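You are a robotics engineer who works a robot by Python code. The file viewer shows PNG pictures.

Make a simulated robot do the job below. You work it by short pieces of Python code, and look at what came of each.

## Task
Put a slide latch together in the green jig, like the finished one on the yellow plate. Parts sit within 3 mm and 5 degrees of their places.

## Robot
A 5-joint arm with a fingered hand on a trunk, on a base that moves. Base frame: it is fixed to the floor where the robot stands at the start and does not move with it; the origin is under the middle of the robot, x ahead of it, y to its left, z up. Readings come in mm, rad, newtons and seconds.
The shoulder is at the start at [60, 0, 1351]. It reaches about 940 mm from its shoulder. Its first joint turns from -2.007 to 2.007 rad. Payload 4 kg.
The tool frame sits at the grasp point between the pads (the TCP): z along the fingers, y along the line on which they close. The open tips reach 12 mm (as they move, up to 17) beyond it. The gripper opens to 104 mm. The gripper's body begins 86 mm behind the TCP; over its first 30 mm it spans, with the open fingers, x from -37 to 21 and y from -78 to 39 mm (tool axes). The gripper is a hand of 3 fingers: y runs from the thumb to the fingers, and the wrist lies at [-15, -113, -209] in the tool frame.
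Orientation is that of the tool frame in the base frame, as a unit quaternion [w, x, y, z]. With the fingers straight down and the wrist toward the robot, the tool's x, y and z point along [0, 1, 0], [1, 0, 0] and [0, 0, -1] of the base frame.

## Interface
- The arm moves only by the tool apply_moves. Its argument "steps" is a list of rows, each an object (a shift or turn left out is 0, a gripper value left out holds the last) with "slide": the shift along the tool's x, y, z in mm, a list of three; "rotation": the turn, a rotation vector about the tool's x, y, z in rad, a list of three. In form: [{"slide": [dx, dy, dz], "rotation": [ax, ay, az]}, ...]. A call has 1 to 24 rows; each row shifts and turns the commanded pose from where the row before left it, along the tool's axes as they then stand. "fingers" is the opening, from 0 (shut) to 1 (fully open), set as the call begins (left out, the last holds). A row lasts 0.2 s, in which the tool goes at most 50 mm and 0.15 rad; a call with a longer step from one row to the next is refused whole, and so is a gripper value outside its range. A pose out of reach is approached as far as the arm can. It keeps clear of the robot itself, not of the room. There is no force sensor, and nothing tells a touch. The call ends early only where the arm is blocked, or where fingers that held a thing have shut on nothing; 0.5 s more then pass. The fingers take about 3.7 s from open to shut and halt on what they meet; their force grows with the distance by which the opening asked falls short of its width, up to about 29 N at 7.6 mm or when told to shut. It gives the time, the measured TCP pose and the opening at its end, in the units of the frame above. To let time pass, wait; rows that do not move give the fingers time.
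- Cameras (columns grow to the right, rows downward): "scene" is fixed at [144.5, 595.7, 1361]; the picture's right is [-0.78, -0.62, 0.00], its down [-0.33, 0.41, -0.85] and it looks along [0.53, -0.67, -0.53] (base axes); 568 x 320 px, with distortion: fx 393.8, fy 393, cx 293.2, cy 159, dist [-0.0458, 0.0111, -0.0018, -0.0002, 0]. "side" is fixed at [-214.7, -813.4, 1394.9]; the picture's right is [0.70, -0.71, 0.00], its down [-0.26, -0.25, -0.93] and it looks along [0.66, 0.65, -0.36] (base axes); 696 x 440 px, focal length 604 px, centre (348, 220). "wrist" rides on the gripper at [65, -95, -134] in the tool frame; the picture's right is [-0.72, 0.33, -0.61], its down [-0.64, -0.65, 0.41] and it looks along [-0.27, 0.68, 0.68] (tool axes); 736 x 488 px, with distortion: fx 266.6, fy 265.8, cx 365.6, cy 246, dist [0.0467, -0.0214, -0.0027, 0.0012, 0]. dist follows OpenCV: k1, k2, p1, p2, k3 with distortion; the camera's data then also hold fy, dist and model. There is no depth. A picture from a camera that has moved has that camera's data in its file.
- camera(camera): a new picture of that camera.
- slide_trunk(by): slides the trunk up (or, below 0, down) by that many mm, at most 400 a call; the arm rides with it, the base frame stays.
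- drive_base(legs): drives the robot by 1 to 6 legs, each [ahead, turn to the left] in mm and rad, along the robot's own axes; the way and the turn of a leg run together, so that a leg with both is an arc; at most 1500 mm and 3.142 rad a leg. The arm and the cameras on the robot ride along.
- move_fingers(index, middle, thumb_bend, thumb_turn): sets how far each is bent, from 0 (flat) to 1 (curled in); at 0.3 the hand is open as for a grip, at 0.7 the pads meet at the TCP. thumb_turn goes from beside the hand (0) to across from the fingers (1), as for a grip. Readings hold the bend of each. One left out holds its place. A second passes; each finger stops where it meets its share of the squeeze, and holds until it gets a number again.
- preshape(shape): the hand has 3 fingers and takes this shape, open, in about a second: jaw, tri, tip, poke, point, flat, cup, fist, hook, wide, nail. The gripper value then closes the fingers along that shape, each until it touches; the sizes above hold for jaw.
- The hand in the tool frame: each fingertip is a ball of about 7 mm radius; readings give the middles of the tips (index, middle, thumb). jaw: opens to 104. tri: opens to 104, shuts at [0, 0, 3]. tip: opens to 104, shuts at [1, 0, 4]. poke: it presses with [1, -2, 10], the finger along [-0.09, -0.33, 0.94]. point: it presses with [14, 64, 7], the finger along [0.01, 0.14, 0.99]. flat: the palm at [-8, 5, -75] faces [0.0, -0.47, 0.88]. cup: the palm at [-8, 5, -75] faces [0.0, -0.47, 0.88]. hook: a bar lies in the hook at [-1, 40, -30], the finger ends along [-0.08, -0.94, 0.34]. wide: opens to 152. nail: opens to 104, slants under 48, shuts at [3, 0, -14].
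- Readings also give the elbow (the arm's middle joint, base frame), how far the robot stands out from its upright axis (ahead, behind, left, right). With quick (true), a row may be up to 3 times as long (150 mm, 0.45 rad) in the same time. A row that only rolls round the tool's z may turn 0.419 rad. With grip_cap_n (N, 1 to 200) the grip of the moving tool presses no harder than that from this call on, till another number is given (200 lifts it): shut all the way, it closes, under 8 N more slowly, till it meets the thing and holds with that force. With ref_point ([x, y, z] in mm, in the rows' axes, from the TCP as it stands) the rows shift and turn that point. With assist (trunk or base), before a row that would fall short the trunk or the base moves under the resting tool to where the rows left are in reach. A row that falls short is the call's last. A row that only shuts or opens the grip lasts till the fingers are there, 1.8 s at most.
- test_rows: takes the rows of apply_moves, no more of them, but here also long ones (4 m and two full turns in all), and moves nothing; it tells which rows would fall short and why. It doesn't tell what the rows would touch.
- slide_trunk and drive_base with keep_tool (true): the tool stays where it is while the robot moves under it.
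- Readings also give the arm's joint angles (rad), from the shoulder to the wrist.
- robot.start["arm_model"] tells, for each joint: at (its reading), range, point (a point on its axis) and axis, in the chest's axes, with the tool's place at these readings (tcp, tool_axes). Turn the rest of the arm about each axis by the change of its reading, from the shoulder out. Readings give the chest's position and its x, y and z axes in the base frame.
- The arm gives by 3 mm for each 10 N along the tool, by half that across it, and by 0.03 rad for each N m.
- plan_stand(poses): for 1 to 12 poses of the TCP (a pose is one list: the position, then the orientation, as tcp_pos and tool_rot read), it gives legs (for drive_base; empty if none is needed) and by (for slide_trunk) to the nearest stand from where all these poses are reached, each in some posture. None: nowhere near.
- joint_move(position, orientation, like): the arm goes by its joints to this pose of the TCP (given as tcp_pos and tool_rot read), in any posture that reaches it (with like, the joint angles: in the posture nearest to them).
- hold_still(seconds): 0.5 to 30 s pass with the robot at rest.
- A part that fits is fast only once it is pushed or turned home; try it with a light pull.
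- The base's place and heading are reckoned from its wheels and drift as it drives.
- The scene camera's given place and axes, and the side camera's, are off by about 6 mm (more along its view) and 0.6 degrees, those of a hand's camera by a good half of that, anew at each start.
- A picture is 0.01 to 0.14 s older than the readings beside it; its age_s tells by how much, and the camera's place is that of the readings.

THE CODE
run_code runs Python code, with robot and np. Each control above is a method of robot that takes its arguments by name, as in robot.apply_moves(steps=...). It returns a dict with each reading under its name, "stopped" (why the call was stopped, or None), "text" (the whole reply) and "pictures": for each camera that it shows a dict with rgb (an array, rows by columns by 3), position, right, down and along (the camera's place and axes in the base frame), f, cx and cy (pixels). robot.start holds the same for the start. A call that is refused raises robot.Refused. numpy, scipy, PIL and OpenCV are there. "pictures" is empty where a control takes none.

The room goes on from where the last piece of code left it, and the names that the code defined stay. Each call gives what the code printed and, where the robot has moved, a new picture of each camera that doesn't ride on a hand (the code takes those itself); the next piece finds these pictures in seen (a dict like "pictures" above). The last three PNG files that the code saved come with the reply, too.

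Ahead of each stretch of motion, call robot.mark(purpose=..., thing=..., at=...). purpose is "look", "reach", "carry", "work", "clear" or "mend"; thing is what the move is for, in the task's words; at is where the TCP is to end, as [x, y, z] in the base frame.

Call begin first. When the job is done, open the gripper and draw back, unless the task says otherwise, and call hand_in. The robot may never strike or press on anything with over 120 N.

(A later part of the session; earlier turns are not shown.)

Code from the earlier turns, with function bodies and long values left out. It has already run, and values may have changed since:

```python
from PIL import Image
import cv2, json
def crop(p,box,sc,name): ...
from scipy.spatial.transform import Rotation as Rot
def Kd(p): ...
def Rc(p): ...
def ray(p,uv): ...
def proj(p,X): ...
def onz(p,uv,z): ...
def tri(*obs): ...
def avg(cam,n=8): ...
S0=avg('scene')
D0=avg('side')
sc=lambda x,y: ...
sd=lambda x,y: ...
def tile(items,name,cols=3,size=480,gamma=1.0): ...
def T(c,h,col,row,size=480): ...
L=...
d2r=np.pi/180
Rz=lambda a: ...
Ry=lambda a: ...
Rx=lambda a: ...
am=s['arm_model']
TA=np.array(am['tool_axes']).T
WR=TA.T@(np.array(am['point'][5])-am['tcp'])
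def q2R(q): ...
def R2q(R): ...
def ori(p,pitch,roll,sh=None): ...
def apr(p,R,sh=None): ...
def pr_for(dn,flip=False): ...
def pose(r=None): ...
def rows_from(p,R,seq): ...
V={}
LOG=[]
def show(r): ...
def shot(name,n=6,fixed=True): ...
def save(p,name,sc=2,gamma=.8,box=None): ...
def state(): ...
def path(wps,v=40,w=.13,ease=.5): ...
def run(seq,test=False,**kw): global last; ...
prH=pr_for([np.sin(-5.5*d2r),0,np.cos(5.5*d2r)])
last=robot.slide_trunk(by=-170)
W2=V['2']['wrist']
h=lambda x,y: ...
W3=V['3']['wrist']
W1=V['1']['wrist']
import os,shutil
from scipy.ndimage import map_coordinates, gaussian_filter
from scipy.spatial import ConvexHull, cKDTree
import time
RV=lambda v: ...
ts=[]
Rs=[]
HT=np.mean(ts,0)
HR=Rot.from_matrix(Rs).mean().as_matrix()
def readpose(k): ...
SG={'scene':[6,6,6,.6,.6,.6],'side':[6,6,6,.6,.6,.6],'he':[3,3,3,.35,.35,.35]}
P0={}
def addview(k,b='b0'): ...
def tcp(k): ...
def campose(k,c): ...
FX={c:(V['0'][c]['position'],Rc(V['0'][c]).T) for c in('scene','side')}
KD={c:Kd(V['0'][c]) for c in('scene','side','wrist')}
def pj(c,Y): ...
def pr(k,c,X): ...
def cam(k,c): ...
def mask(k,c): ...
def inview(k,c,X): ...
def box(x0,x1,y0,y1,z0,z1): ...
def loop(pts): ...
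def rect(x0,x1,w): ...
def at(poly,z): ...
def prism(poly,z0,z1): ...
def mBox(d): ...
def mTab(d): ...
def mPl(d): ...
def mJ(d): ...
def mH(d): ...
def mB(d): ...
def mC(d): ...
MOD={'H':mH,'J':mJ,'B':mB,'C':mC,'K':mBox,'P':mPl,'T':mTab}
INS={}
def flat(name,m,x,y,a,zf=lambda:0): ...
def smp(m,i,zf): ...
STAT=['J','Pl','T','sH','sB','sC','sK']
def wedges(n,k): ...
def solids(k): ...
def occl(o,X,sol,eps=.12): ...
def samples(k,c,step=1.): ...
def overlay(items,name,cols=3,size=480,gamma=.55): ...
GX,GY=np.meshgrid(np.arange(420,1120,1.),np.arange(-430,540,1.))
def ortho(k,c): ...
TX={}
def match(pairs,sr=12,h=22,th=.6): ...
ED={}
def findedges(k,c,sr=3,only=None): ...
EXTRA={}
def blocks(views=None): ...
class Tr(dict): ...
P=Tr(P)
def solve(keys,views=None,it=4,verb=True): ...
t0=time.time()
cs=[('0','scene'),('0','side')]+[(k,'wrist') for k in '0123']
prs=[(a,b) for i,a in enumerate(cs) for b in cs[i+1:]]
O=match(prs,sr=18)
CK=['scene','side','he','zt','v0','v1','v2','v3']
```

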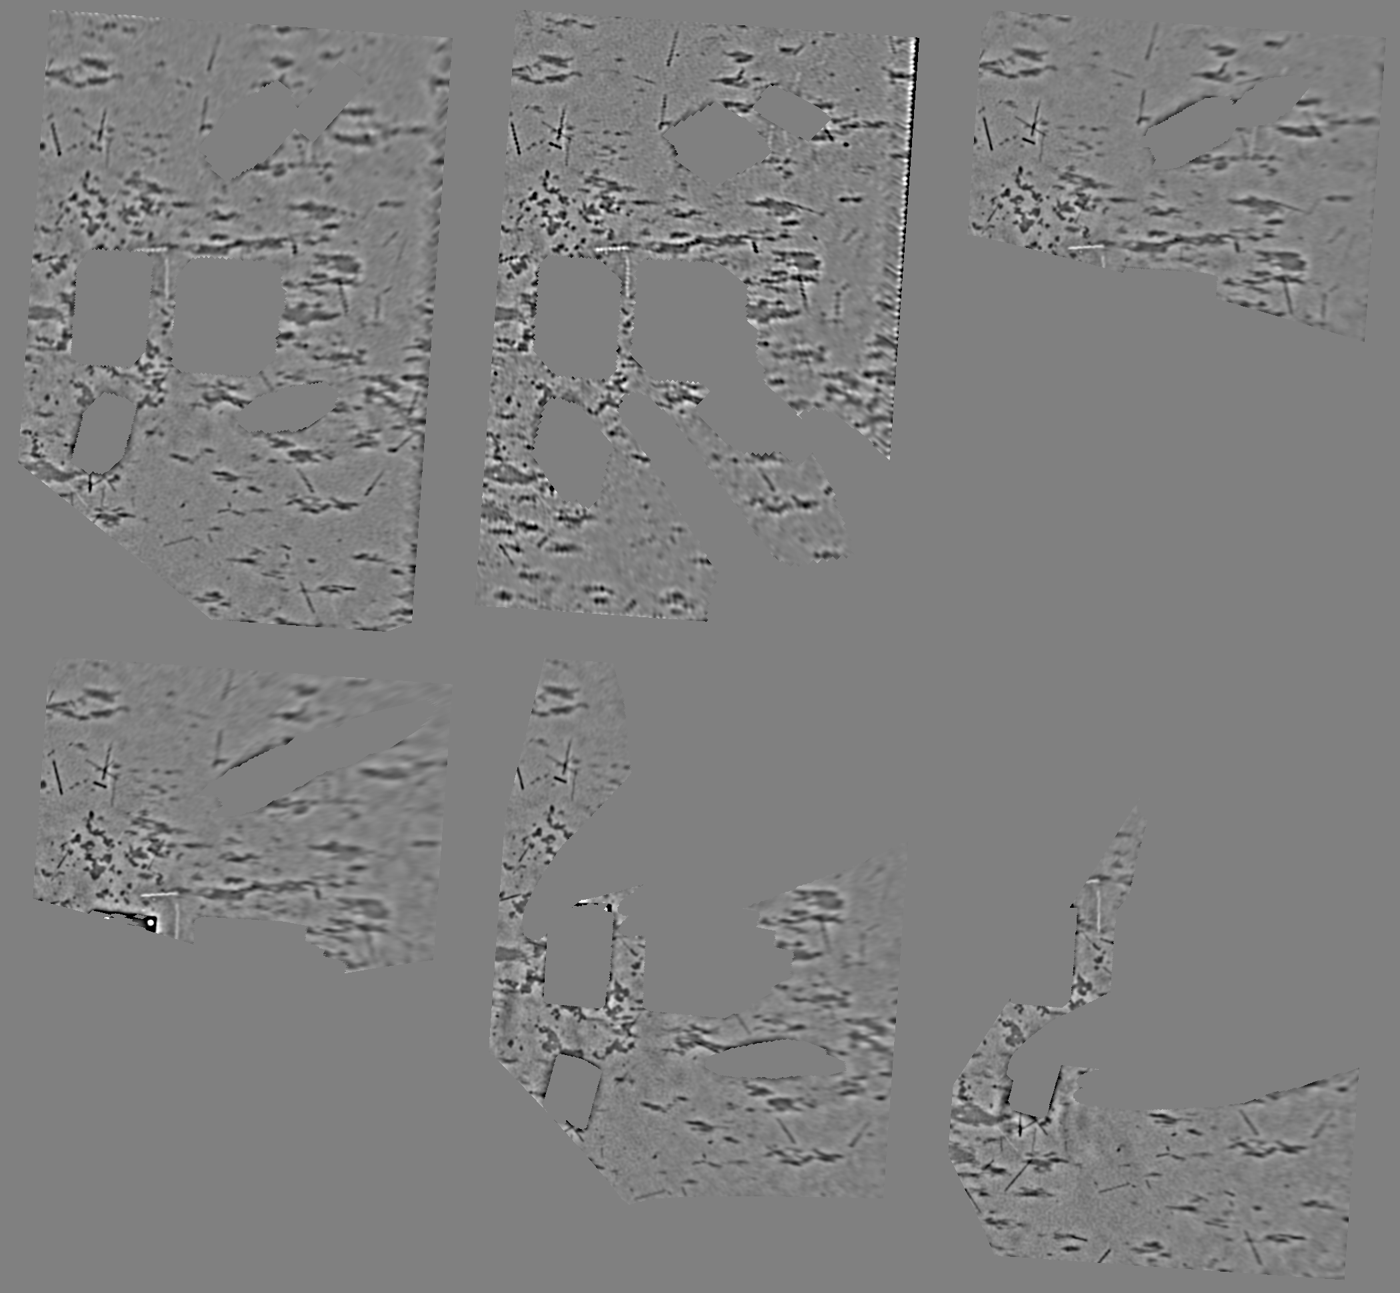

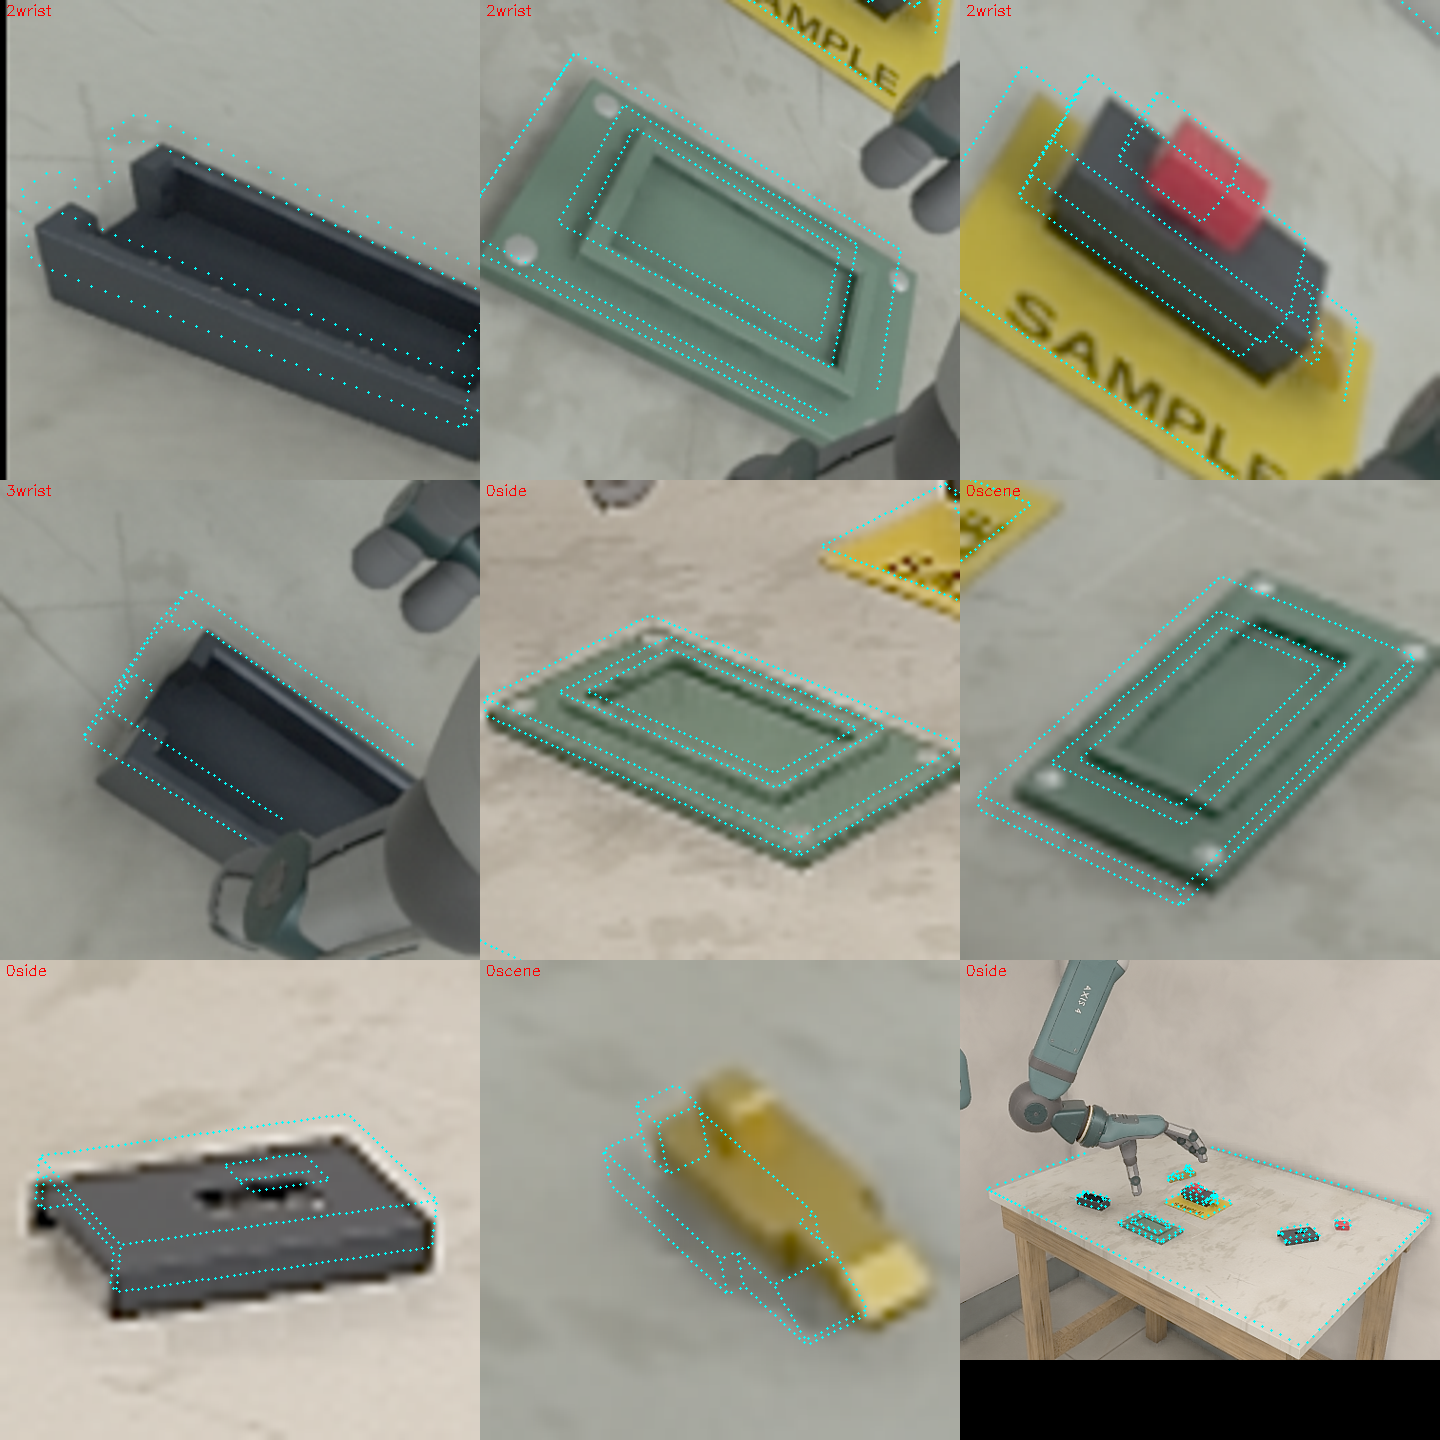

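```python
def blocks(views=None):
    B=[]
    for (a,b),(ra,rb) in TX.items():
        if views and a[0] not in views and b[0] not in views:continue
        def f(a=a,b=b,ra=ra,rb=rb):
            X=[];sg=0
            for kc,r in((a,ra),(b,rb)):
                o,R=campose(*kc);v=r@R.T;v=v*((P['zt'][0]-o[2])/v[:,2])[:,None];X.append(o[:2]+v[:,:2]);sg=sg+(np.linalg.norm(v,axis=1)/KD[kc[1]][0][0,0]*.3)**2
            return ((X[0]-X[1])/np.sqrt(sg)[:,None]).ravel()
        B.append((('tx',a,b),f))
    for (k,c,n),e in ED.items():
        if views and k not in views:continue
        def f(k=k,c=c,n=n,e=e):
            E=wedges(n,k)[e[0]];return ((pr(k,c,E[:,0]+(E[:,1]-E[:,0])*e[1][:,None])-e[2])*e[3]).sum(1)*e[4]/.45
        B.append(((k,c,n),f))
    return B+list(EXTRA.items())
def fix(X):return tri((cam('0','scene'),proj(S0,X)[0]),(cam('0','side'),proj(D0,X)[0]))[0]
for n in ['J','H0','B0','C0','K0','Pl','T','sam']:
    X=fix(np.array([*P[n][:2],755]));P[n][:2]=X[:2]
PK=['J','H0','B0','C0','K0','Pl','T','sam'];DK=['dH','dJ','dB','dC','dK','dP','dT']
P0['sam']=P['sam'].copy();SG['sam']=[5]*8
for sr in (4,3,2,1.5,1.5):
    for a in cs:findedges(*a,sr=sr)
    solve(PK+(DK if sr<4 else ['dT','dP']),it=3,verb=False)
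import io,contextlib
with contextlib.redirect_stdout(io.StringIO()):match(prs,sr=5)
solve(CK+PK+DK,it=4)
overlay([('2','wrist','H0',75),('2','wrist','J',80),('2','wrist','sH',70),('3','wrist','H0',55),('2','wrist','B0',45),('0','scene','J',75),('0','side','C0',55),('0','scene','B0',55),('1','wrist','K0',35)],'b.png')
def tipov(items,name,size=480):
    ims=[]
    for k,c in items:
        p,R=tcp(k);o,Rr=campose(k,c);ft=np.array(V[k]['r']['fingertips'])@R.T+p;X=p if c!='wrist' else ft[:2].mean(0);u,v=np.round(pr(k,c,X)).astype(int);h=int((75 if c!='wrist' else 25)*KD[c][0][0,0]/((X-o)@Rr)[2])
        a=255*(V[k][c]['rgb']/255)**.7;im=np.array(Image.fromarray(a.astype(np.uint8)).crop((u-h,v-h,u+h,v+h)).resize((size,size),Image.BICUBIC));z=size/2/h
        for t in ft:
            e=(t-o)/np.linalg.norm(t-o);e1=np.cross(e,[0,0,1]);e1/=np.linalg.norm(e1);e2=np.cross(e,e1);an=np.linspace(0,6.28,24)[:,None]
            for q in (pr(k,c,t+7*(np.cos(an)*e1+np.sin(an)*e2))+.5-[u-h,v-h])*z:cv2.circle(im,(int(q[0]),int(q[1])),1,(0,255,255),-1)
        ims.append(im)
    Image.fromarray(np.vstack([np.hstack(ims[i:i+3]) for i in range(0,len(ims),3)])).save(name)
tipov([(k,c) for k in '123' for c in('wrist','scene','side')],'a.png')
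```

```text
scene [-2.46 -6.25  2.47 -0.25  0.03 -0.42] +- [1.86 1.88 2.35 0.02 0.02 0.17]
side [ 7.28  5.04 -0.66 -0.11 -0.24  0.06] +- [3.06 3.39 2.41 0.01 0.01 0.17]
he [-1.5   1.42  1.21  0.34 -0.24  0.04] +- [1.69 1.39 2.06 0.12 0.13 0.18]
zt [761.97] +- [2.27]
v0 [ 0.08  0.3  -0.17 -0.01  0.11 -0.03] +- [0.66 0.63 0.58 0.12 0.12 0.12]
v1 [-0.13 -0.95  0.37  0.04  0.05 -0.01] +- [0.66 0.63 0.64 0.12 0.12 0.12]
v2 [-0.91  0.63 -0.31  0.06  0.08 -0.03] +- [0.57 0.55 0.54 0.12 0.12 0.12]
v3 [ 0.76  0.05  0.06 -0.06 -0.08  0.04] +- [0.8  0.77 0.58 0.13 0.12 0.12]
J [574.48  29.54 -86.4 ] +- [1.61 1.88 0.17]
H0 [559.18 218.34 104.58] +- [1.59 1.83 0.19]
B0 [851.32 175.58 172.72] +- [2.29 2.44 0.4 ]
C0 [ 772.37 -227.55  150.89] +- [2.28 2.5  0.24]
K0 [ 884.98 -271.61  -46.94] +- [2.61 2.8  1.52]
Pl [743.13  40.37 -86.43] +- [1.98 2.21 0.2 ]
T [753.25  34.86 -86.3 ] +- [2.04 2.26 0.18]
sam [757.13  49.62 -86.17  -8.47  -1.19  -7.36  10.27  25.38] +- [2.01 2.24 0.27 0.86 0.2  0.28 0.2  0.24]
dH [75.62 34.94 19.61 27.92  4.49  4.52  7.3  16.07] +- [0.24 0.16 0.15 0.18 0.31 0.19 0.2  0.4 ]
dJ [129.75  73.75   7.22  76.58  36.73   6.19   5.23] +- [0.39 0.23 0.09 0.29 0.19 0.12 0.1 ]
dB [18.25 38.9  56.42 65.66 26.11 16.34 11.84  3.16 15.11 11.71 25.52] +- [0.82 1.36 0.88 0.76 0.44 0.5  0.24 0.91 1.05 0.7  0.46]
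dC [78.87 41.39 13.68  0.02  0.   -9.44 21.51 10.84] +- [0.28 0.23 0.15 0.19 0.16 0.8  1.29 1.14]
dK [28.8  21.74 12.29] +- [0.37 0.38 0.22]
dP [130.2  113.59   2.31] +- [0.41 0.43 0.13]
dT [911.23 621.83] +- [2.69 1.95]
med res 0.19494814413696696
at 6 s; pictures: b.png, a.png
```

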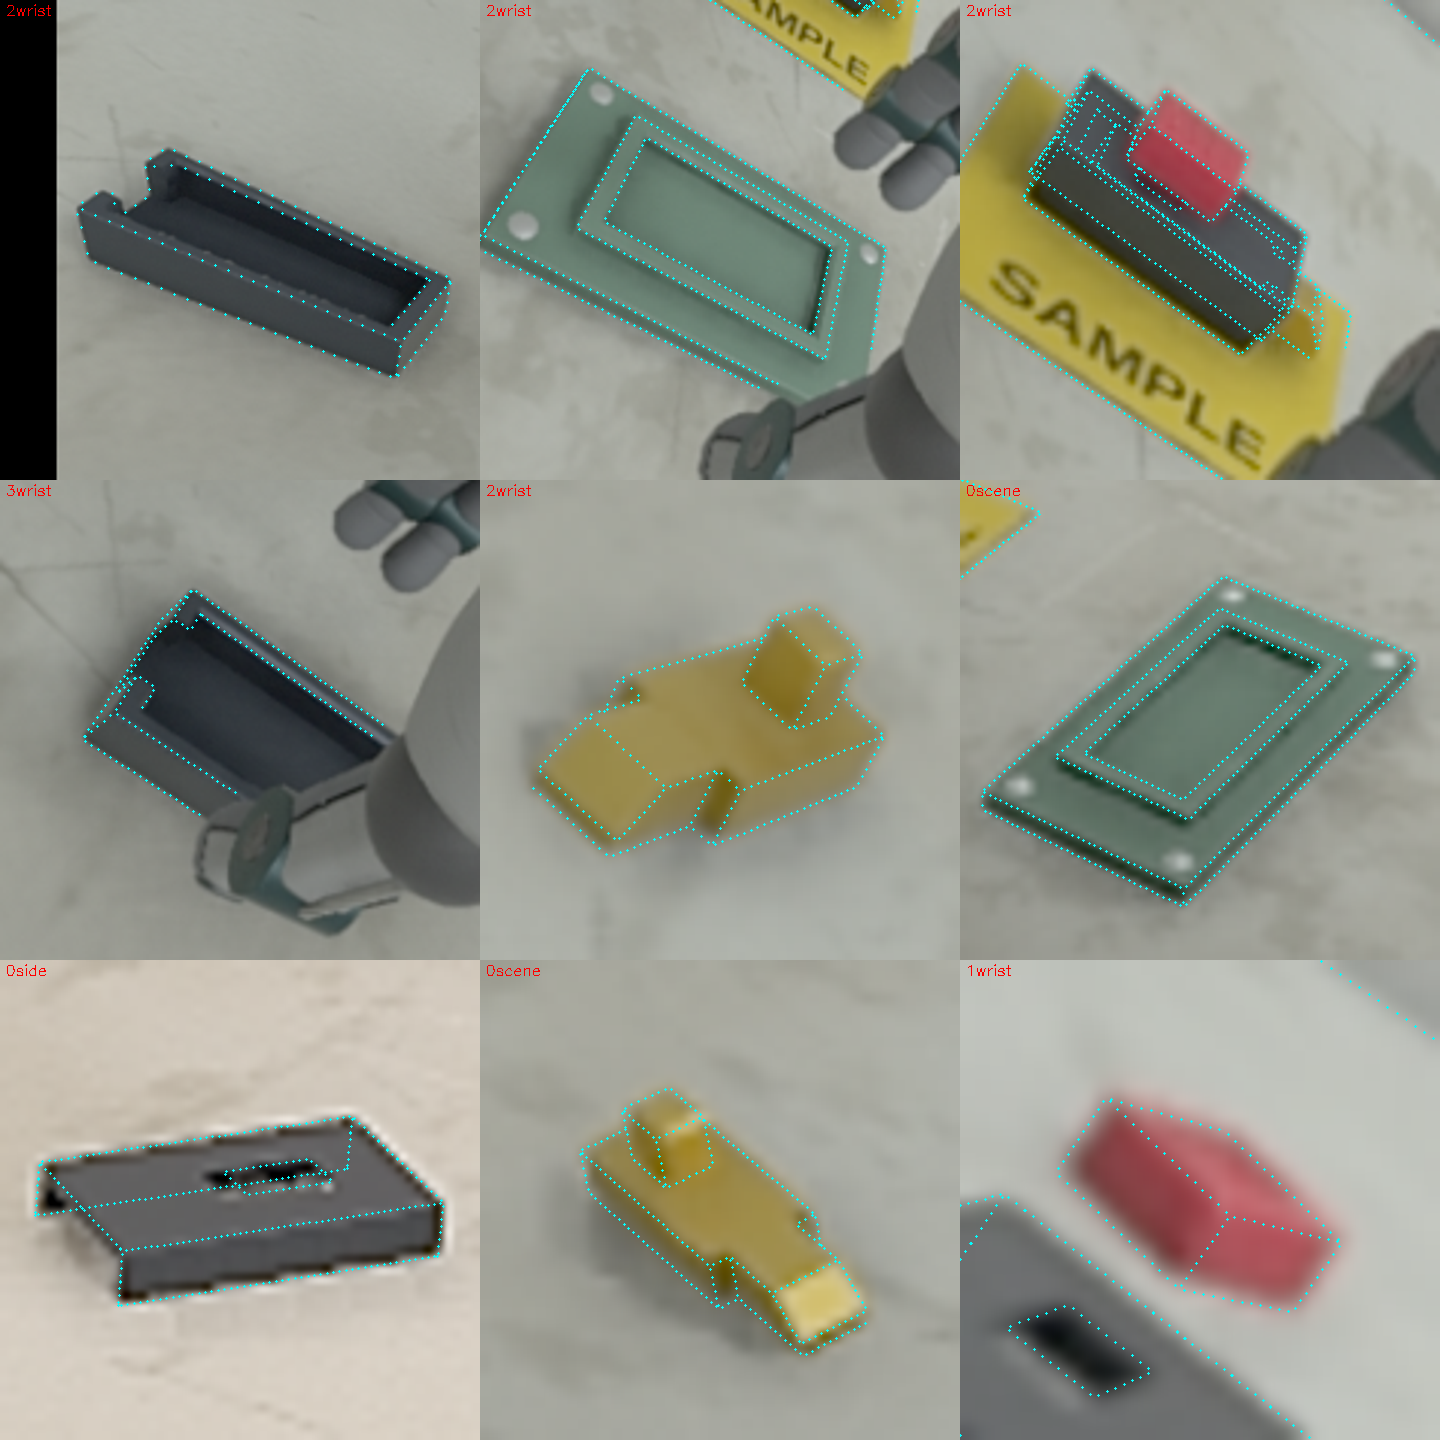

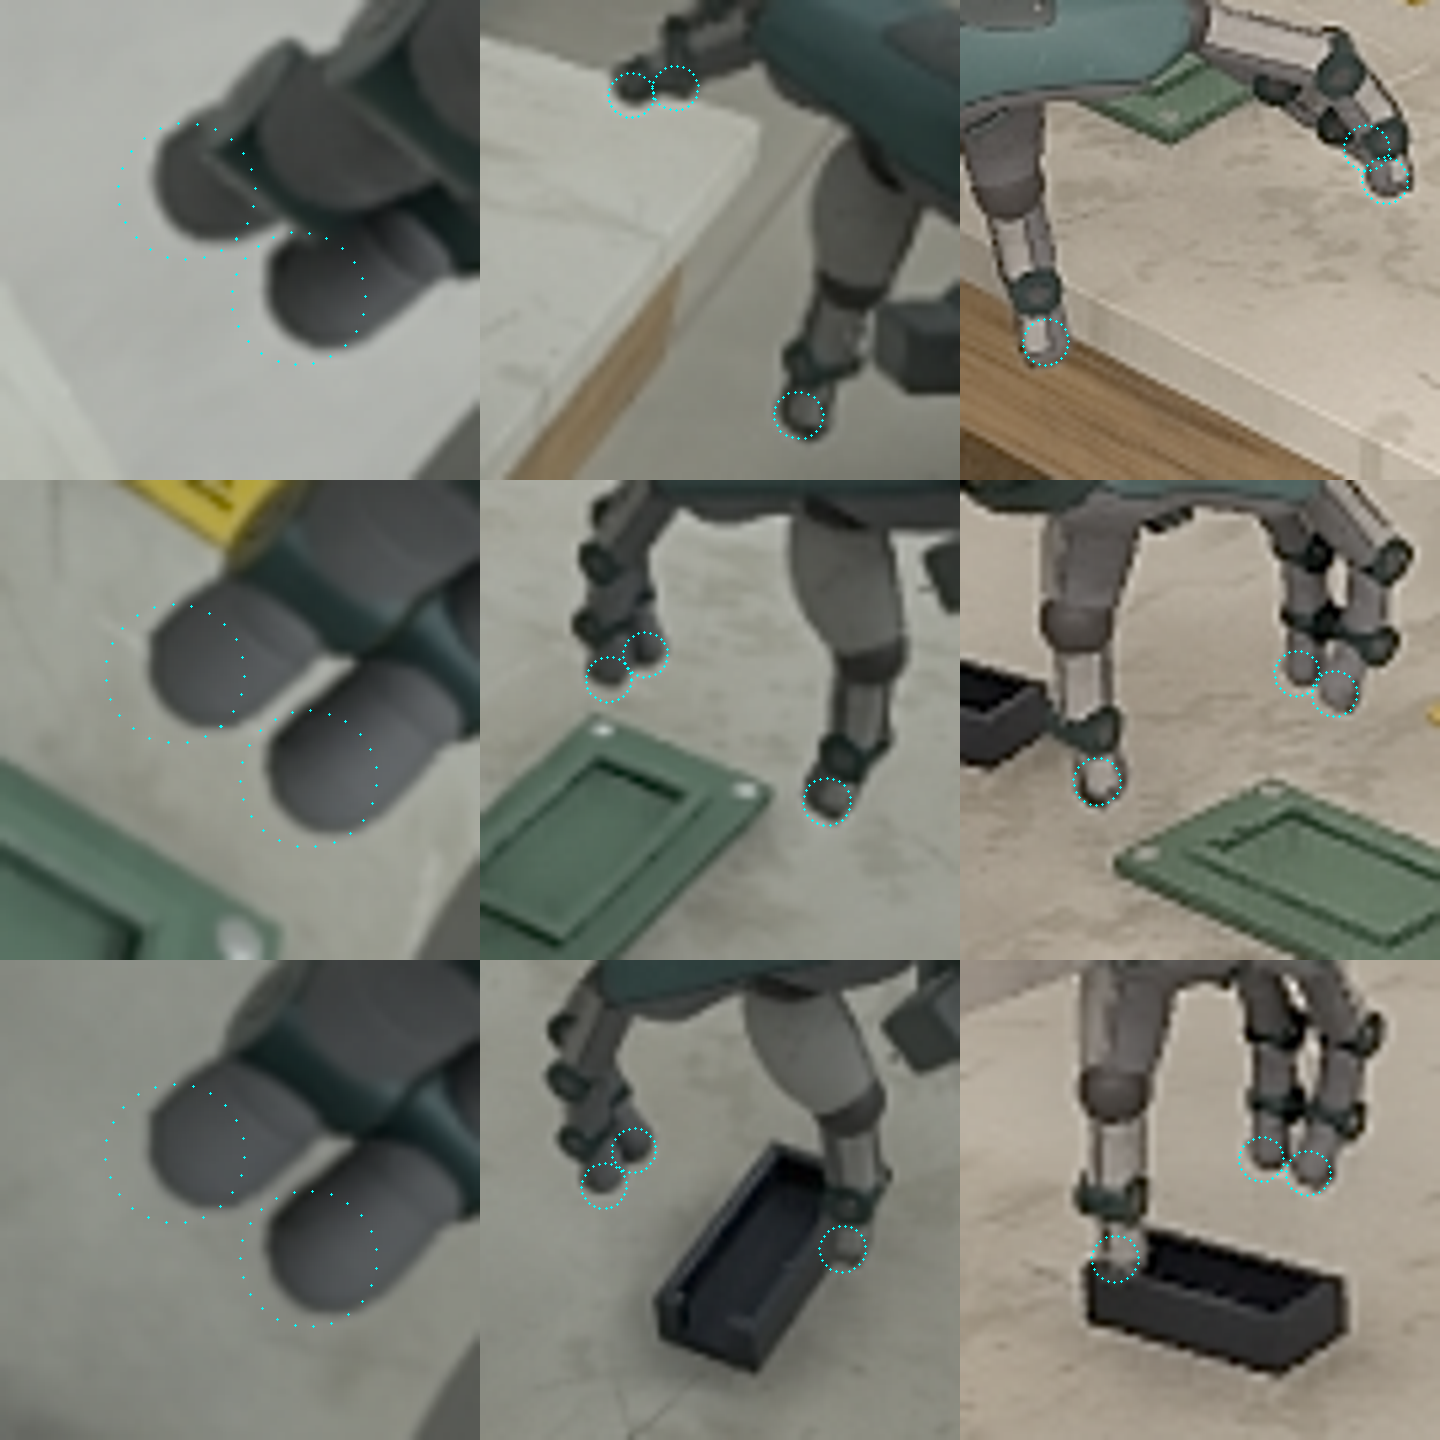

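```python
P['rt']=np.array([6.4,7.3]);P0['rt']=P['rt'].copy();SG['rt']=[.5,.5]
P['dC'][3:]=[3.7,2.8,-7.5,21,12.5];P0['dC']=P['dC'].copy();SG['dC']=[2,2,2,.1,.1,1,1,1]
def tipedges(k,c,sr=3,which=(0,1,2)):
    ft=np.array(V[k]['r']['fingertips']);p,R=tcp(k);o,Rr=campose(k,c);ot=R.T@(o-p);out=[];im=V[k][c]['rgb'].mean(2)
    for i in which:
        if c=='wrist' and i==2:continue
        t=ft[i];e=(t-ot)/np.linalg.norm(t-ot);dn=np.array([0,0,1.]);e1=dn-e*(e@dn);e1/=np.linalg.norm(e1);e2=np.cross(e,e1)
        for an in np.linspace(-1.3,1.3,9):
            N=np.cos(an)*e1+np.sin(an)*e2;rr=P['rt'][i//2];uv=pr(k,c,p+R@(t+rr*N));n=pr(k,c,p+R@(t+(rr+.2)*N))-uv;n/=np.linalg.norm(n)
            ss=np.arange(-sr-1,sr+1.01,.125);Q=uv+ss[:,None]*n;I=map_coordinates(im,[Q[:,1],Q[:,0]],order=1);g=I[12:]-I[:-12];j=g.argmax()
            if 0<j<len(g)-1 and g[j]>20:out.append([i,*N,*Q[j+6],*n])
    EXTRA.pop(('tip',k,c),None)
    if not out:return
    A=np.array(out);ii=A[:,0].astype(int)
    def f():
        p,R=tcp(k);r=((pr(k,c,(ft[ii]+P['rt'][ii//2][:,None]*A[:,1:4])@R.T+p)-A[:,4:6])*A[:,6:8]).sum(1)/.9
        return np.sign(r)*np.sqrt(np.log1p(r*r))
    EXTRA['tip',k,c]=f
for sr in(5,3,2):
    for k in '0123':
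        if k in '12':tipedges(k,'wrist',sr)
        for c in('scene','side'):tipedges(k,c,1.5)
    for a in cs:findedges(*a,sr=1.5)
    rs=solve(CK+PK+DK+['rt'],it=3,verb=sr==2)
tipov([(k,c) for k in '13' for c in('wrist','scene','side')],'a.png')
for (c,r),k in zip(LOG,'23'):
    p,R=tcp(k);print(k,p,p-c[0],Rot.from_matrix(R@c[1].T).as_rotvec()/d2r)
def fk(r):
    q=np.array(r['joint angles'])-am['at'];p=np.array(am['tcp']);R=TA.copy()
    for j in(6,5,3,1,0):
        M=RV(np.array(am['axis'][j])*q[j]);c=np.array(am['point'][j]);p=M@(p-c)+c;R=M@R
    return p+[0,0,r['chest position'][2]],R
for k in '0123':
    p,R=tcp(k);p2,R2=fk(V[k]['r']);p3,R3=pose(V[k]['r']);print(k,'fk',p2-p,Rot.from_matrix(R2@R.T).as_rotvec()/d2r,'rd',p3-p,Rot.from_matrix(R3@R.T).as_rotvec()/d2r)
```

```text
scene [-3.3  -7.84 -1.03 -0.24  0.03 -0.27] +- [1.47 1.4  1.09 0.02 0.02 0.11]
side [11.4   7.89 -4.42 -0.11 -0.24  0.21] +- [2.01 1.99 1.16 0.01 0.01 0.11]
he [-0.34  0.36  3.31  0.38 -0.21 -0.06] +- [0.48 0.42 0.53 0.11 0.12 0.13]
zt [760.65] +- [0.67]
v0 [-0.25  0.65 -0.49 -0.01  0.06  0.03] +- [0.61 0.6  0.57 0.12 0.12 0.12]
v1 [-0.45 -0.57  0.77  0.04  0.01  0.05] +- [0.61 0.6  0.51 0.11 0.11 0.12]
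v2 [-0.62  0.32 -0.24  0.04  0.05  0.02] +- [0.52 0.52 0.51 0.12 0.11 0.11]
v3 [ 1.11 -0.47  0.12 -0.06 -0.11  0.1 ] +- [0.74 0.72 0.53 0.12 0.11 0.12]
J [573.48  31.23 -86.25] +- [0.59 0.57 0.12]
H0 [557.75 219.26 104.71] +- [0.75 0.71 0.14]
B0 [848.91 177.44 172.93] +- [1.15 0.96 0.38]
C0 [ 771.91 -224.54  150.94] +- [0.91 0.86 0.28]
K0 [ 883.64 -267.91  -49.63] +- [1.13 1.07 1.61]
Pl [741.2   42.4  -86.25] +- [0.79 0.74 0.15]
T [751.56  37.02 -86.14] +- [0.88 0.83 0.12]
sam [755.36  51.21 -86.23  -8.91  -1.57  -7.83  10.34  25.15] +- [0.8  0.78 0.26 0.9  0.23 0.3  0.22 0.23]
dH [75.29 34.81 19.53 27.83  4.54  4.49  7.31 15.65] +- [0.17 0.14 0.14 0.17 0.29 0.19 0.2  0.45]
dJ [129.28  73.46   7.22  76.31  36.61   6.14   5.18] +- [0.27 0.16 0.09 0.24 0.17 0.12 0.1 ]
dB [18.1  38.43 56.24 65.42 25.98 16.17 11.75  3.34 14.79 11.86 25.21] +- [0.84 1.26 0.9  0.75 0.43 0.5  0.24 0.92 1.1  0.64 0.49]
dC [78.41 41.54 13.34  3.69  2.76 -8.31 21.25 11.7 ] +- [0.25 0.22 0.18 0.1  0.1  0.71 0.89 0.66]
dK [28.75 21.48 12.32] +- [0.37 0.38 0.21]
dP [129.7  112.91   2.4 ] +- [0.29 0.36 0.13]
dT [907.81 619.48] +- [1.79 1.39]
rt [6.29 7.8 ] +- [0.23 0.3 ]
med res 0.1962591331879435
2 [519.32  27.63 845.97] [-0.68 -2.37  0.97] [-0.26  0.27 -0.  ]
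3 [563.46 228.35 801.36] [ 1.46  1.35 -1.64] [ 0.3  -0.46 -0.15]
0 fk [ 0.41 -0.13  0.92] [-0.1  -0.14 -0.05] rd [0.41 0.79 0.46] [-0.09 -0.07 -0.14]
1 fk [ 0.83 -0.2  -0.7 ] [-0.01 -0.17 -0.06] rd [-0.36  0.37 -1.56] [-0.08 -0.15  0.01]
2 fk [ 1.06  0.22 -0.31] [ 0.06 -0.14 -0.03] rd [ 1.18 -0.13  0.13] [ 0.11  0.11 -0.06]
3 fk [ 0.02  0.33 -0.6 ] [ 0.04  0.11 -0.01] rd [ 0.04 -0.15  0.14] [-0.03  0.11 -0.02]
at 6 s; pictures: a.png
```

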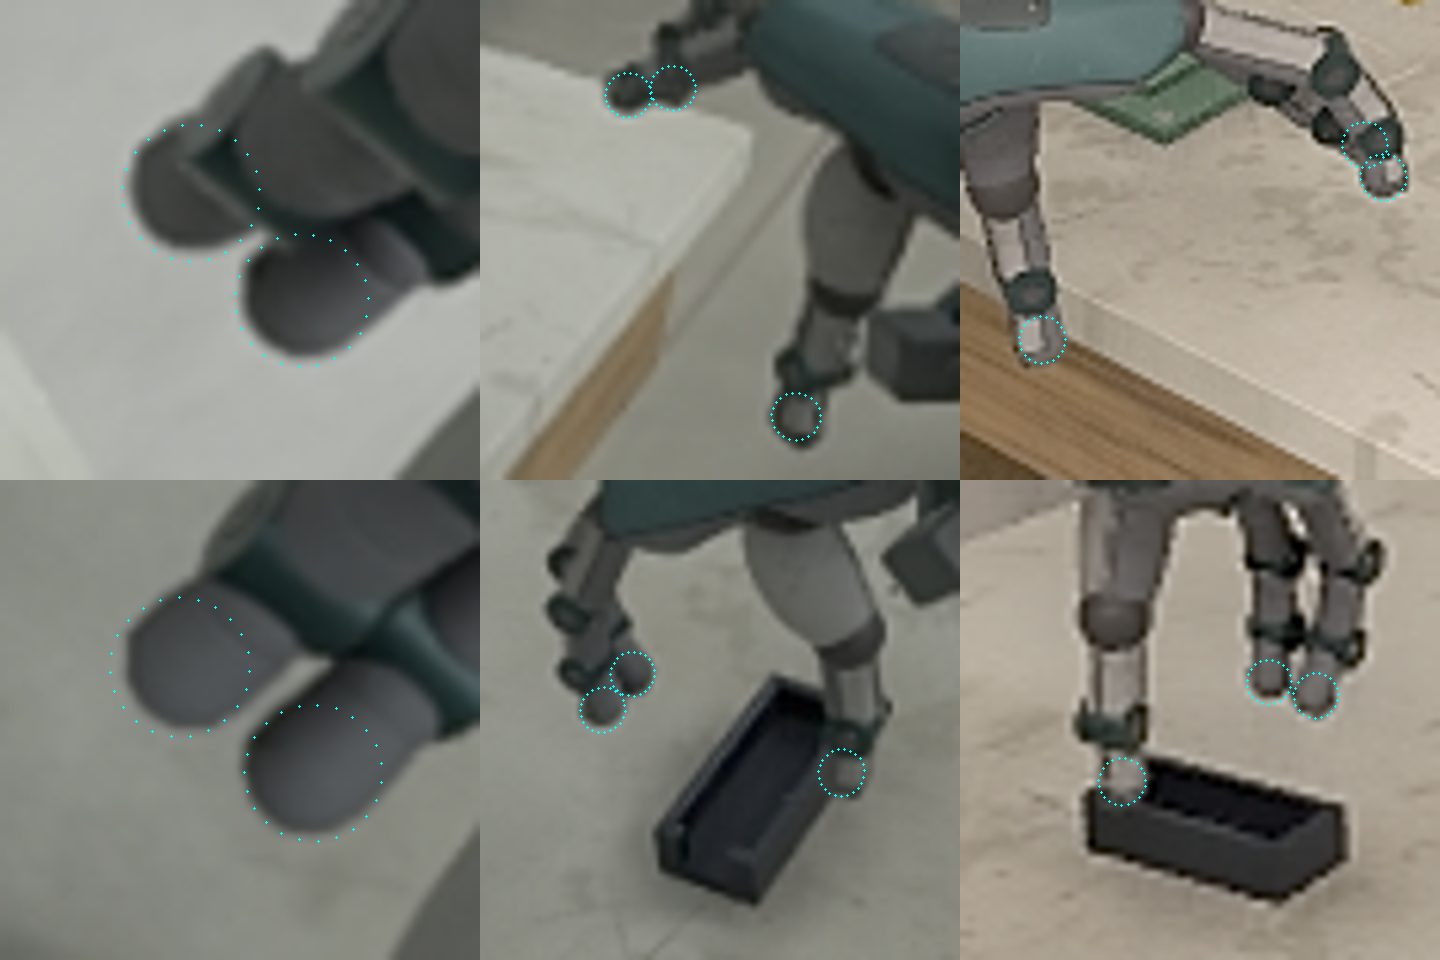

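```python
pm,Rm=pose(LOG[0][1]);(p2,R2),(p3,R3)=LOG[0][0],LOG[1][0]
CMD=[p2+R2@Rm.T@(p3-pm),R2@Rm.T@R3];print(CMD[0],apr(*CMD))
def state():
    a,pi,ro,_=apr(*CMD); return np.array([*CMD[0],pi,ro])
def run(seq,test=False,**kw):
    global last,CMD
    for i in range(0,len(seq),24):
        rows=rows_from(*CMD,seq[i:i+24])
        if test: print(len(seq),robot.test_rows(steps=rows)['text']); return
        last=robot.apply_moves(steps=rows,**(kw if i==0 else {})); CMD=list(seq[i:i+24][-1]);LOG.append((CMD,{k:v for k,v in last.items() if k!='pictures'}))
        if last['stopped']: print(last['text']); CMD=list(pose()); break
    show(last); p,R=pose(); print('err',p-seq[-1][0],Rot.from_matrix(R@seq[-1][1].T).as_rotvec()/d2r)
def grip(f,n=1,**kw): run([tuple(CMD)]*n,fingers=f,**kw)
robot.mark(purpose='reach',thing='latch housing',at=[558,219,779])
run(path([[558.5,220.5,791,*prH],[557.8,219.3,779.2,*prH]],v=14))
```

```text
[561.57 229.66 802.7 ] (np.float64(0.3933730597864736), np.float64(0.9118883516353794), np.float64(0.16236774799252948), np.float64(-0.002920866738048084))
{'t': 7.5, 'stopped': None, 'tcp_pos': [558.8, 218.8, 778.8], 'tool_rot': [-0.038, 0.613, 0.789, 0.028], 'finger_gap': 66.7, 'bend': [0.44, 0.44, 0.45, 0.99], 'fingertips': [[6.6, 40.8, 4.8], [-11.4, 41.1, 3.7], [0.0, -40.8, 3.0]], 'joint angles': [-0.375, 1.035, 0.0, 1.878, 0.0, -0.422, 0.157], 'chest position': [0.1, 0.2, 1181.2], 'robot x, y, heading': [0.2, -1.4, 0.004]}
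err [ 1.  -0.5 -0.4] [-0.12  0.11 -0.06]
at 8 s; pictures: scene, side
```

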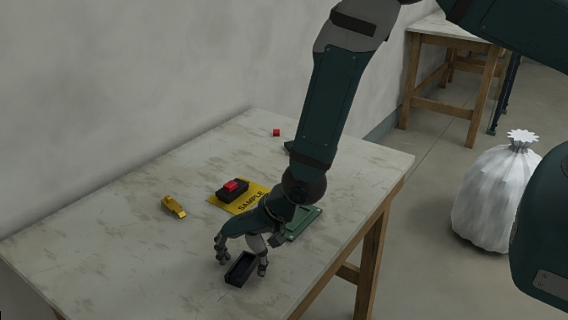

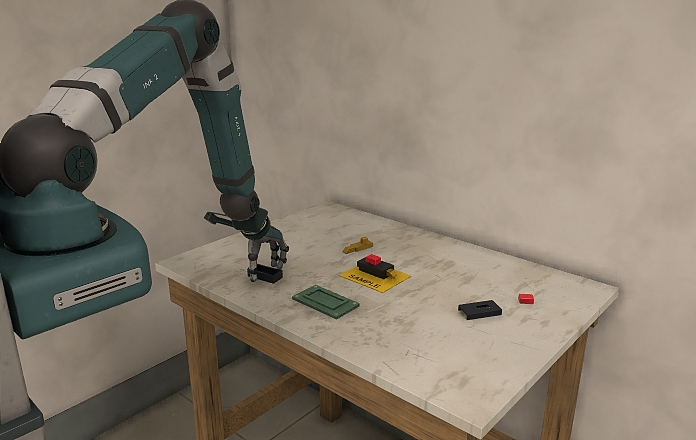

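```python
def quiet(f,*a,**k):
    with contextlib.redirect_stdout(io.StringIO()):return f(*a,**k)
REF=[('0','scene'),('0','side'),('0','wrist'),('2','wrist'),('3','wrist')]
def look(k,ins,b='b0',sr=8,extra=[]):
    shot(k);addview(k,b);V[k]['ins']=STAT+ins;V[k]['cmd']=tuple(CMD)
    (p,R),(p2,R2)=V[k]['rp'],pose();V[k]['rp']=((p+2*p2)/3,Rot.from_matrix([R,R2,R2]).mean().as_matrix());SG['v'+k]=[.6,.6,.6,.15,.15,.15]
    for s_ in(sr,4):
        quiet(match,[(a,(k,'wrist')) for a in REF],sr=s_);solve(['v'+k]+extra,[k],verb=False)
    print(k,'n',sum(len(v[0]) for a,v in TX.items() if a[1][0]==k),P['v'+k],tcp(k)[0])
def free(name,m,t,R,sg=(3,3,3,3,3,3)):
    t=np.array(t,float);R=R.copy();P[name]=np.zeros(6);SG[name]=list(sg);INS[name]=(m,lambda k:(t+P[name][:3],RV(P[name][3:]*d2r)@R))
def held(name,m,k,t,R,sg=(3,3,3,3,3,3)):
    p,Rt=tcp(k);t=Rt.T@(t-p);R=Rt.T@R;P[name]=np.zeros(6);SG[name]=list(sg)
    def f(k):
        p,Rt=tcp(k);return p+Rt@(t+P[name][:3]),Rt@RV(P[name][3:]*d2r)@R
    INS[name]=(m,f)
def fit(k,names,cams=('wrist','scene','side'),srs=(4,2.5,1.5,1.5),keys=None):
    for sr in srs:
        for c in cams:findedges(k,c,sr if c=='wrist' else min(sr,2),only=names)
        solve(keys or names,[k],it=3,verb=False)
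def desc(n,k):
    t,R=INS[n][1](k);print(n,'pos',t,'h',round(t[2]-P['zt'][0],2),'ypr',Rot.from_matrix(R).as_euler('ZYX',degrees=True));return t,R
def inhand(n,k):
    t,R=INS[n][1](k);p,Rt=tcp(k);return Rt.T@(t-p),Rt.T@R
look('4',['H0','B0','C0','K0'])
grip(0,grip_cap_n=16)
look('5',['H0','B0','C0','K0'])
held('H1','H','5',*INS['H0'][1]('5'),sg=(2,2,.7,1.5,1.5,3));V['5']['ins']=STAT+['H1','B0','C0','K0']
fit('5',['H1']);desc('H1','5');print(inhand('H1','5')[0])
overlay([('5',c,'H1',60) for c in('wrist','scene','side')],'a.png')
```

```text
4 n 330 [-0.28 -0.58 -0.2  -0.03 -0.05 -0.01] [558.02 218.12 778.69]
{'t': 9.6, 'stopped': None, 'tcp_pos': [559.0, 218.9, 779.2], 'tool_rot': [-0.038, 0.613, 0.789, 0.028], 'finger_gap': 30.2, 'bend': [0.59, 0.59, 0.57, 1.0], 'fingertips': [[6.0, 22.0, 4.0], [-10.8, 21.4, 3.9], [-0.5, -25.1, 3.6]], 'joint angles': [-0.375, 1.035, 0.0, 1.878, 0.0, -0.422, 0.157], 'chest position': [0.1, 0.2, 1181.2], 'robot x, y, heading': [0.2, -1.4, 0.004]}
err [ 1.2 -0.4  0. ] [-0.12  0.11 -0.06]
5 n 331 [-0.23 -0.61 -0.22 -0.01 -0.08 -0.01] [558.28 218.21 779.06]
H1 pos [556.2  218.66 761.18] h 0.54 ypr [103.63   0.79   0.55]
[-0.73 -1.9  17.89]
at 10 s; pictures: scene, side, a.png
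```

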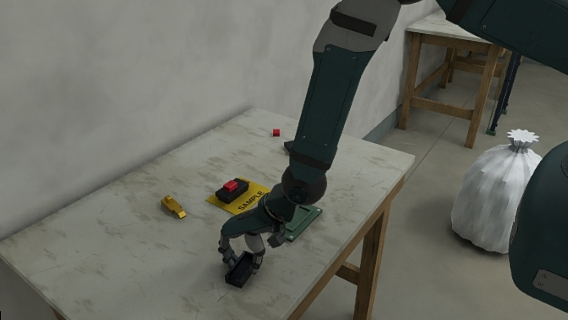

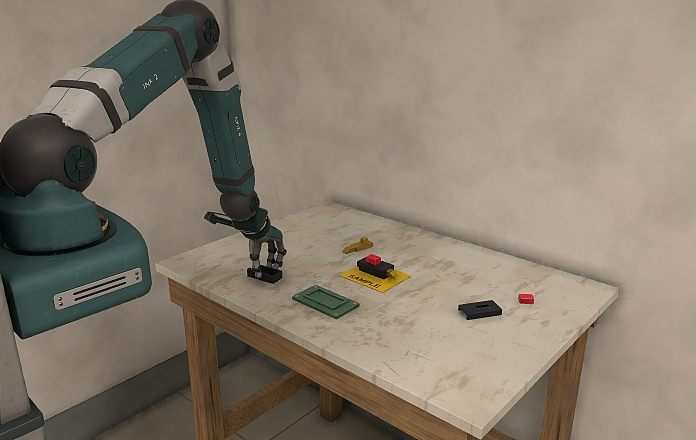

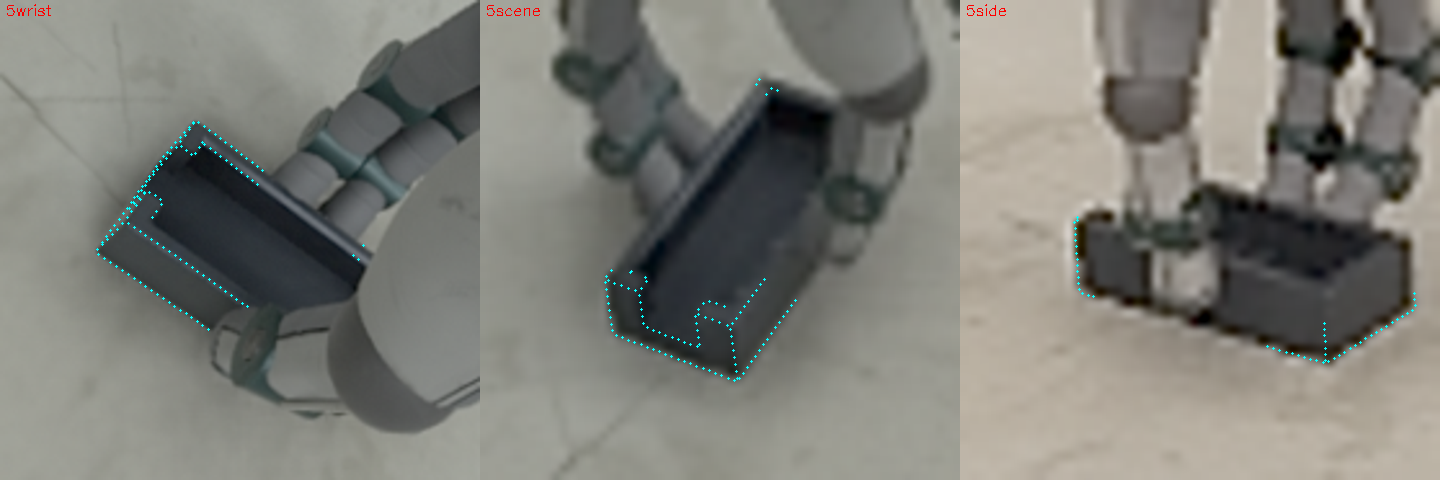

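```python
def place_pose(n,k,t,yaw,flip=False,sh=None,exact_yaw=False):
    th,Rh=inhand(n,k);pi,ro=pr_for(-Rh[:,2],flip);p=np.array(t,float)
    for _ in range(12):
        R=ori(p,pi,ro,sh);p=t-R@th;Ro=R@Rh;e=(np.arctan2(Ro[1,0],Ro[0,0])-yaw*d2r+np.pi)%(2*np.pi)-np.pi
        if exact_yaw:ro+=e/np.sin(pi)*.9
    return np.array([*p,pi,ro]),e/d2r,Rot.from_matrix(Ro).as_euler('ZYX',degrees=True)
tJ=np.array([*P['J'][:2],P['zt'][0]+P['dJ'][2]])
def shof(s_,h):return np.array([s_*np.sin(h)/h+60*np.cos(h),s_*(1-np.cos(h))/h+60*np.sin(h)])
from scipy.optimize import brentq
hb=brentq(lambda h:place_pose('H1','5',tJ,P['J'][2],True,shof(160,h))[1],-.5,-.01);print(hb,shof(160,hb),place_pose('H1','5',tJ,P['J'][2],True,shof(160,hb)))
seq=path([[557.8,219,800,*prH],[562,180,840,70*d2r,-30*d2r],[566,125,850,90*d2r,-81*d2r]],v=25,w=.14)
run(seq,test=True)
```

```text
-0.1735703471389924 [218.3  -24.21] (array([571.65,  32.28, 785.75,   2.23,  -2.97]), np.float64(0.0), array([-86.25,   0.  ,   0.  ]))
14 every row is in reach
fingertips at the last pose, as now bent (base frame): [[559.0, 138.0, 835.0], [576.0, 140.0, 835.0], [570.0, 103.0, 864.0]]
at 10 s; pictures: scene, side
```

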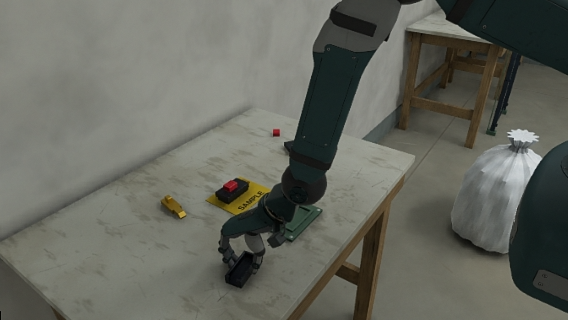

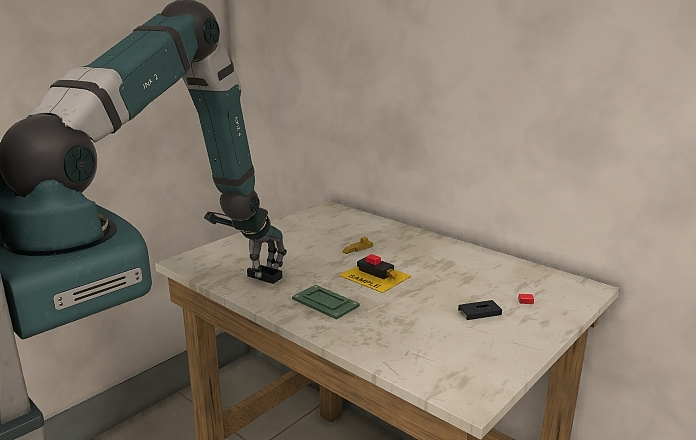

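```python
robot.mark(purpose='carry',thing='latch housing',at=[572,32,786])
run(seq)
look('6',['H1','B0','C0','K0'])
last=robot.drive_base(legs=[[160,float(hb)]],keep_tool=True);print(last['text'])
x,y,hd=last['robot x, y, heading'];SH=np.array([x+60*np.cos(hd),y+60*np.sin(hd)]);print(SH,pose()[0]-CMD[0])
P['b1']=np.zeros(3);SG['b1']=[8,8,1.5]
look('7',['H1','B0','C0','K0'],b='b1',sr=20,extra=['b1']);print(P['b1'])
save(V['7']['wrist'],'a.png')
```

```text
{'t': 12.9, 'stopped': None, 'tcp_pos': [567.0, 125.7, 851.1], 'tool_rot': [0.022, -0.07, 0.946, -0.316], 'finger_gap': 29.5, 'bend': [0.6, 0.59, 0.57, 1.0], 'fingertips': [[4.5, 19.9, 4.4], [-10.8, 21.4, 3.9], [-0.5, -25.1, 3.6]], 'joint angles': [-0.304, 0.956, 0.0, 1.539, 0.0, 0.648, -1.414], 'chest position': [0.1, 0.2, 1181.2], 'robot x, y, heading': [0.2, -1.4, 0.004]}
err [1.  0.7 1.1] [ 0.04  0.16 -0.04]
6 n 132 [-0.54 -0.44 -0.68 -0.1  -0.05  0.11] [566.46 124.55 850.77]
t: 17.1
tcp_pos: [568.0, 128.0, 850.8]
tool_rot: [0.024, -0.069, 0.946, -0.316]
finger_gap: 29.4
shape: jaw
bend: [0.6, 0.59, 0.57, 1.0]
fingertips: [[4.5, 19.9, 4.4], [-10.8, 21.4, 3.9], [-0.5, -25.1, 3.6]]
joint angles: [-0.654, 0.73, 0.0, 2.084, 0.0, 0.325, -1.234]
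elbow: [444.5, 96.9, 1410.5]
trunk travel left (down, up): [-695.0, 295.0]
robot x, y, heading: [161.9, -15.0, -0.168]
stands out: [438.0, 286.0, 326.0, 326.0]
chest position: [159.0, -13.9, 1182.0]
chest axes: [[0.9857, -0.1685, -0.0001], [0.1685, 0.9857, -0.0002], [0.0001, 0.0001, 1.0]]
[221.06 -25.03] [2.  3.  0.8]
7 n 131 [-0.   -0.01  0.13 -0.04 -0.13  0.  ] [567.06 127.08 850.77]
[-0.4  -0.94  0.07]
at 17 s; pictures: scene, side, a.png
```

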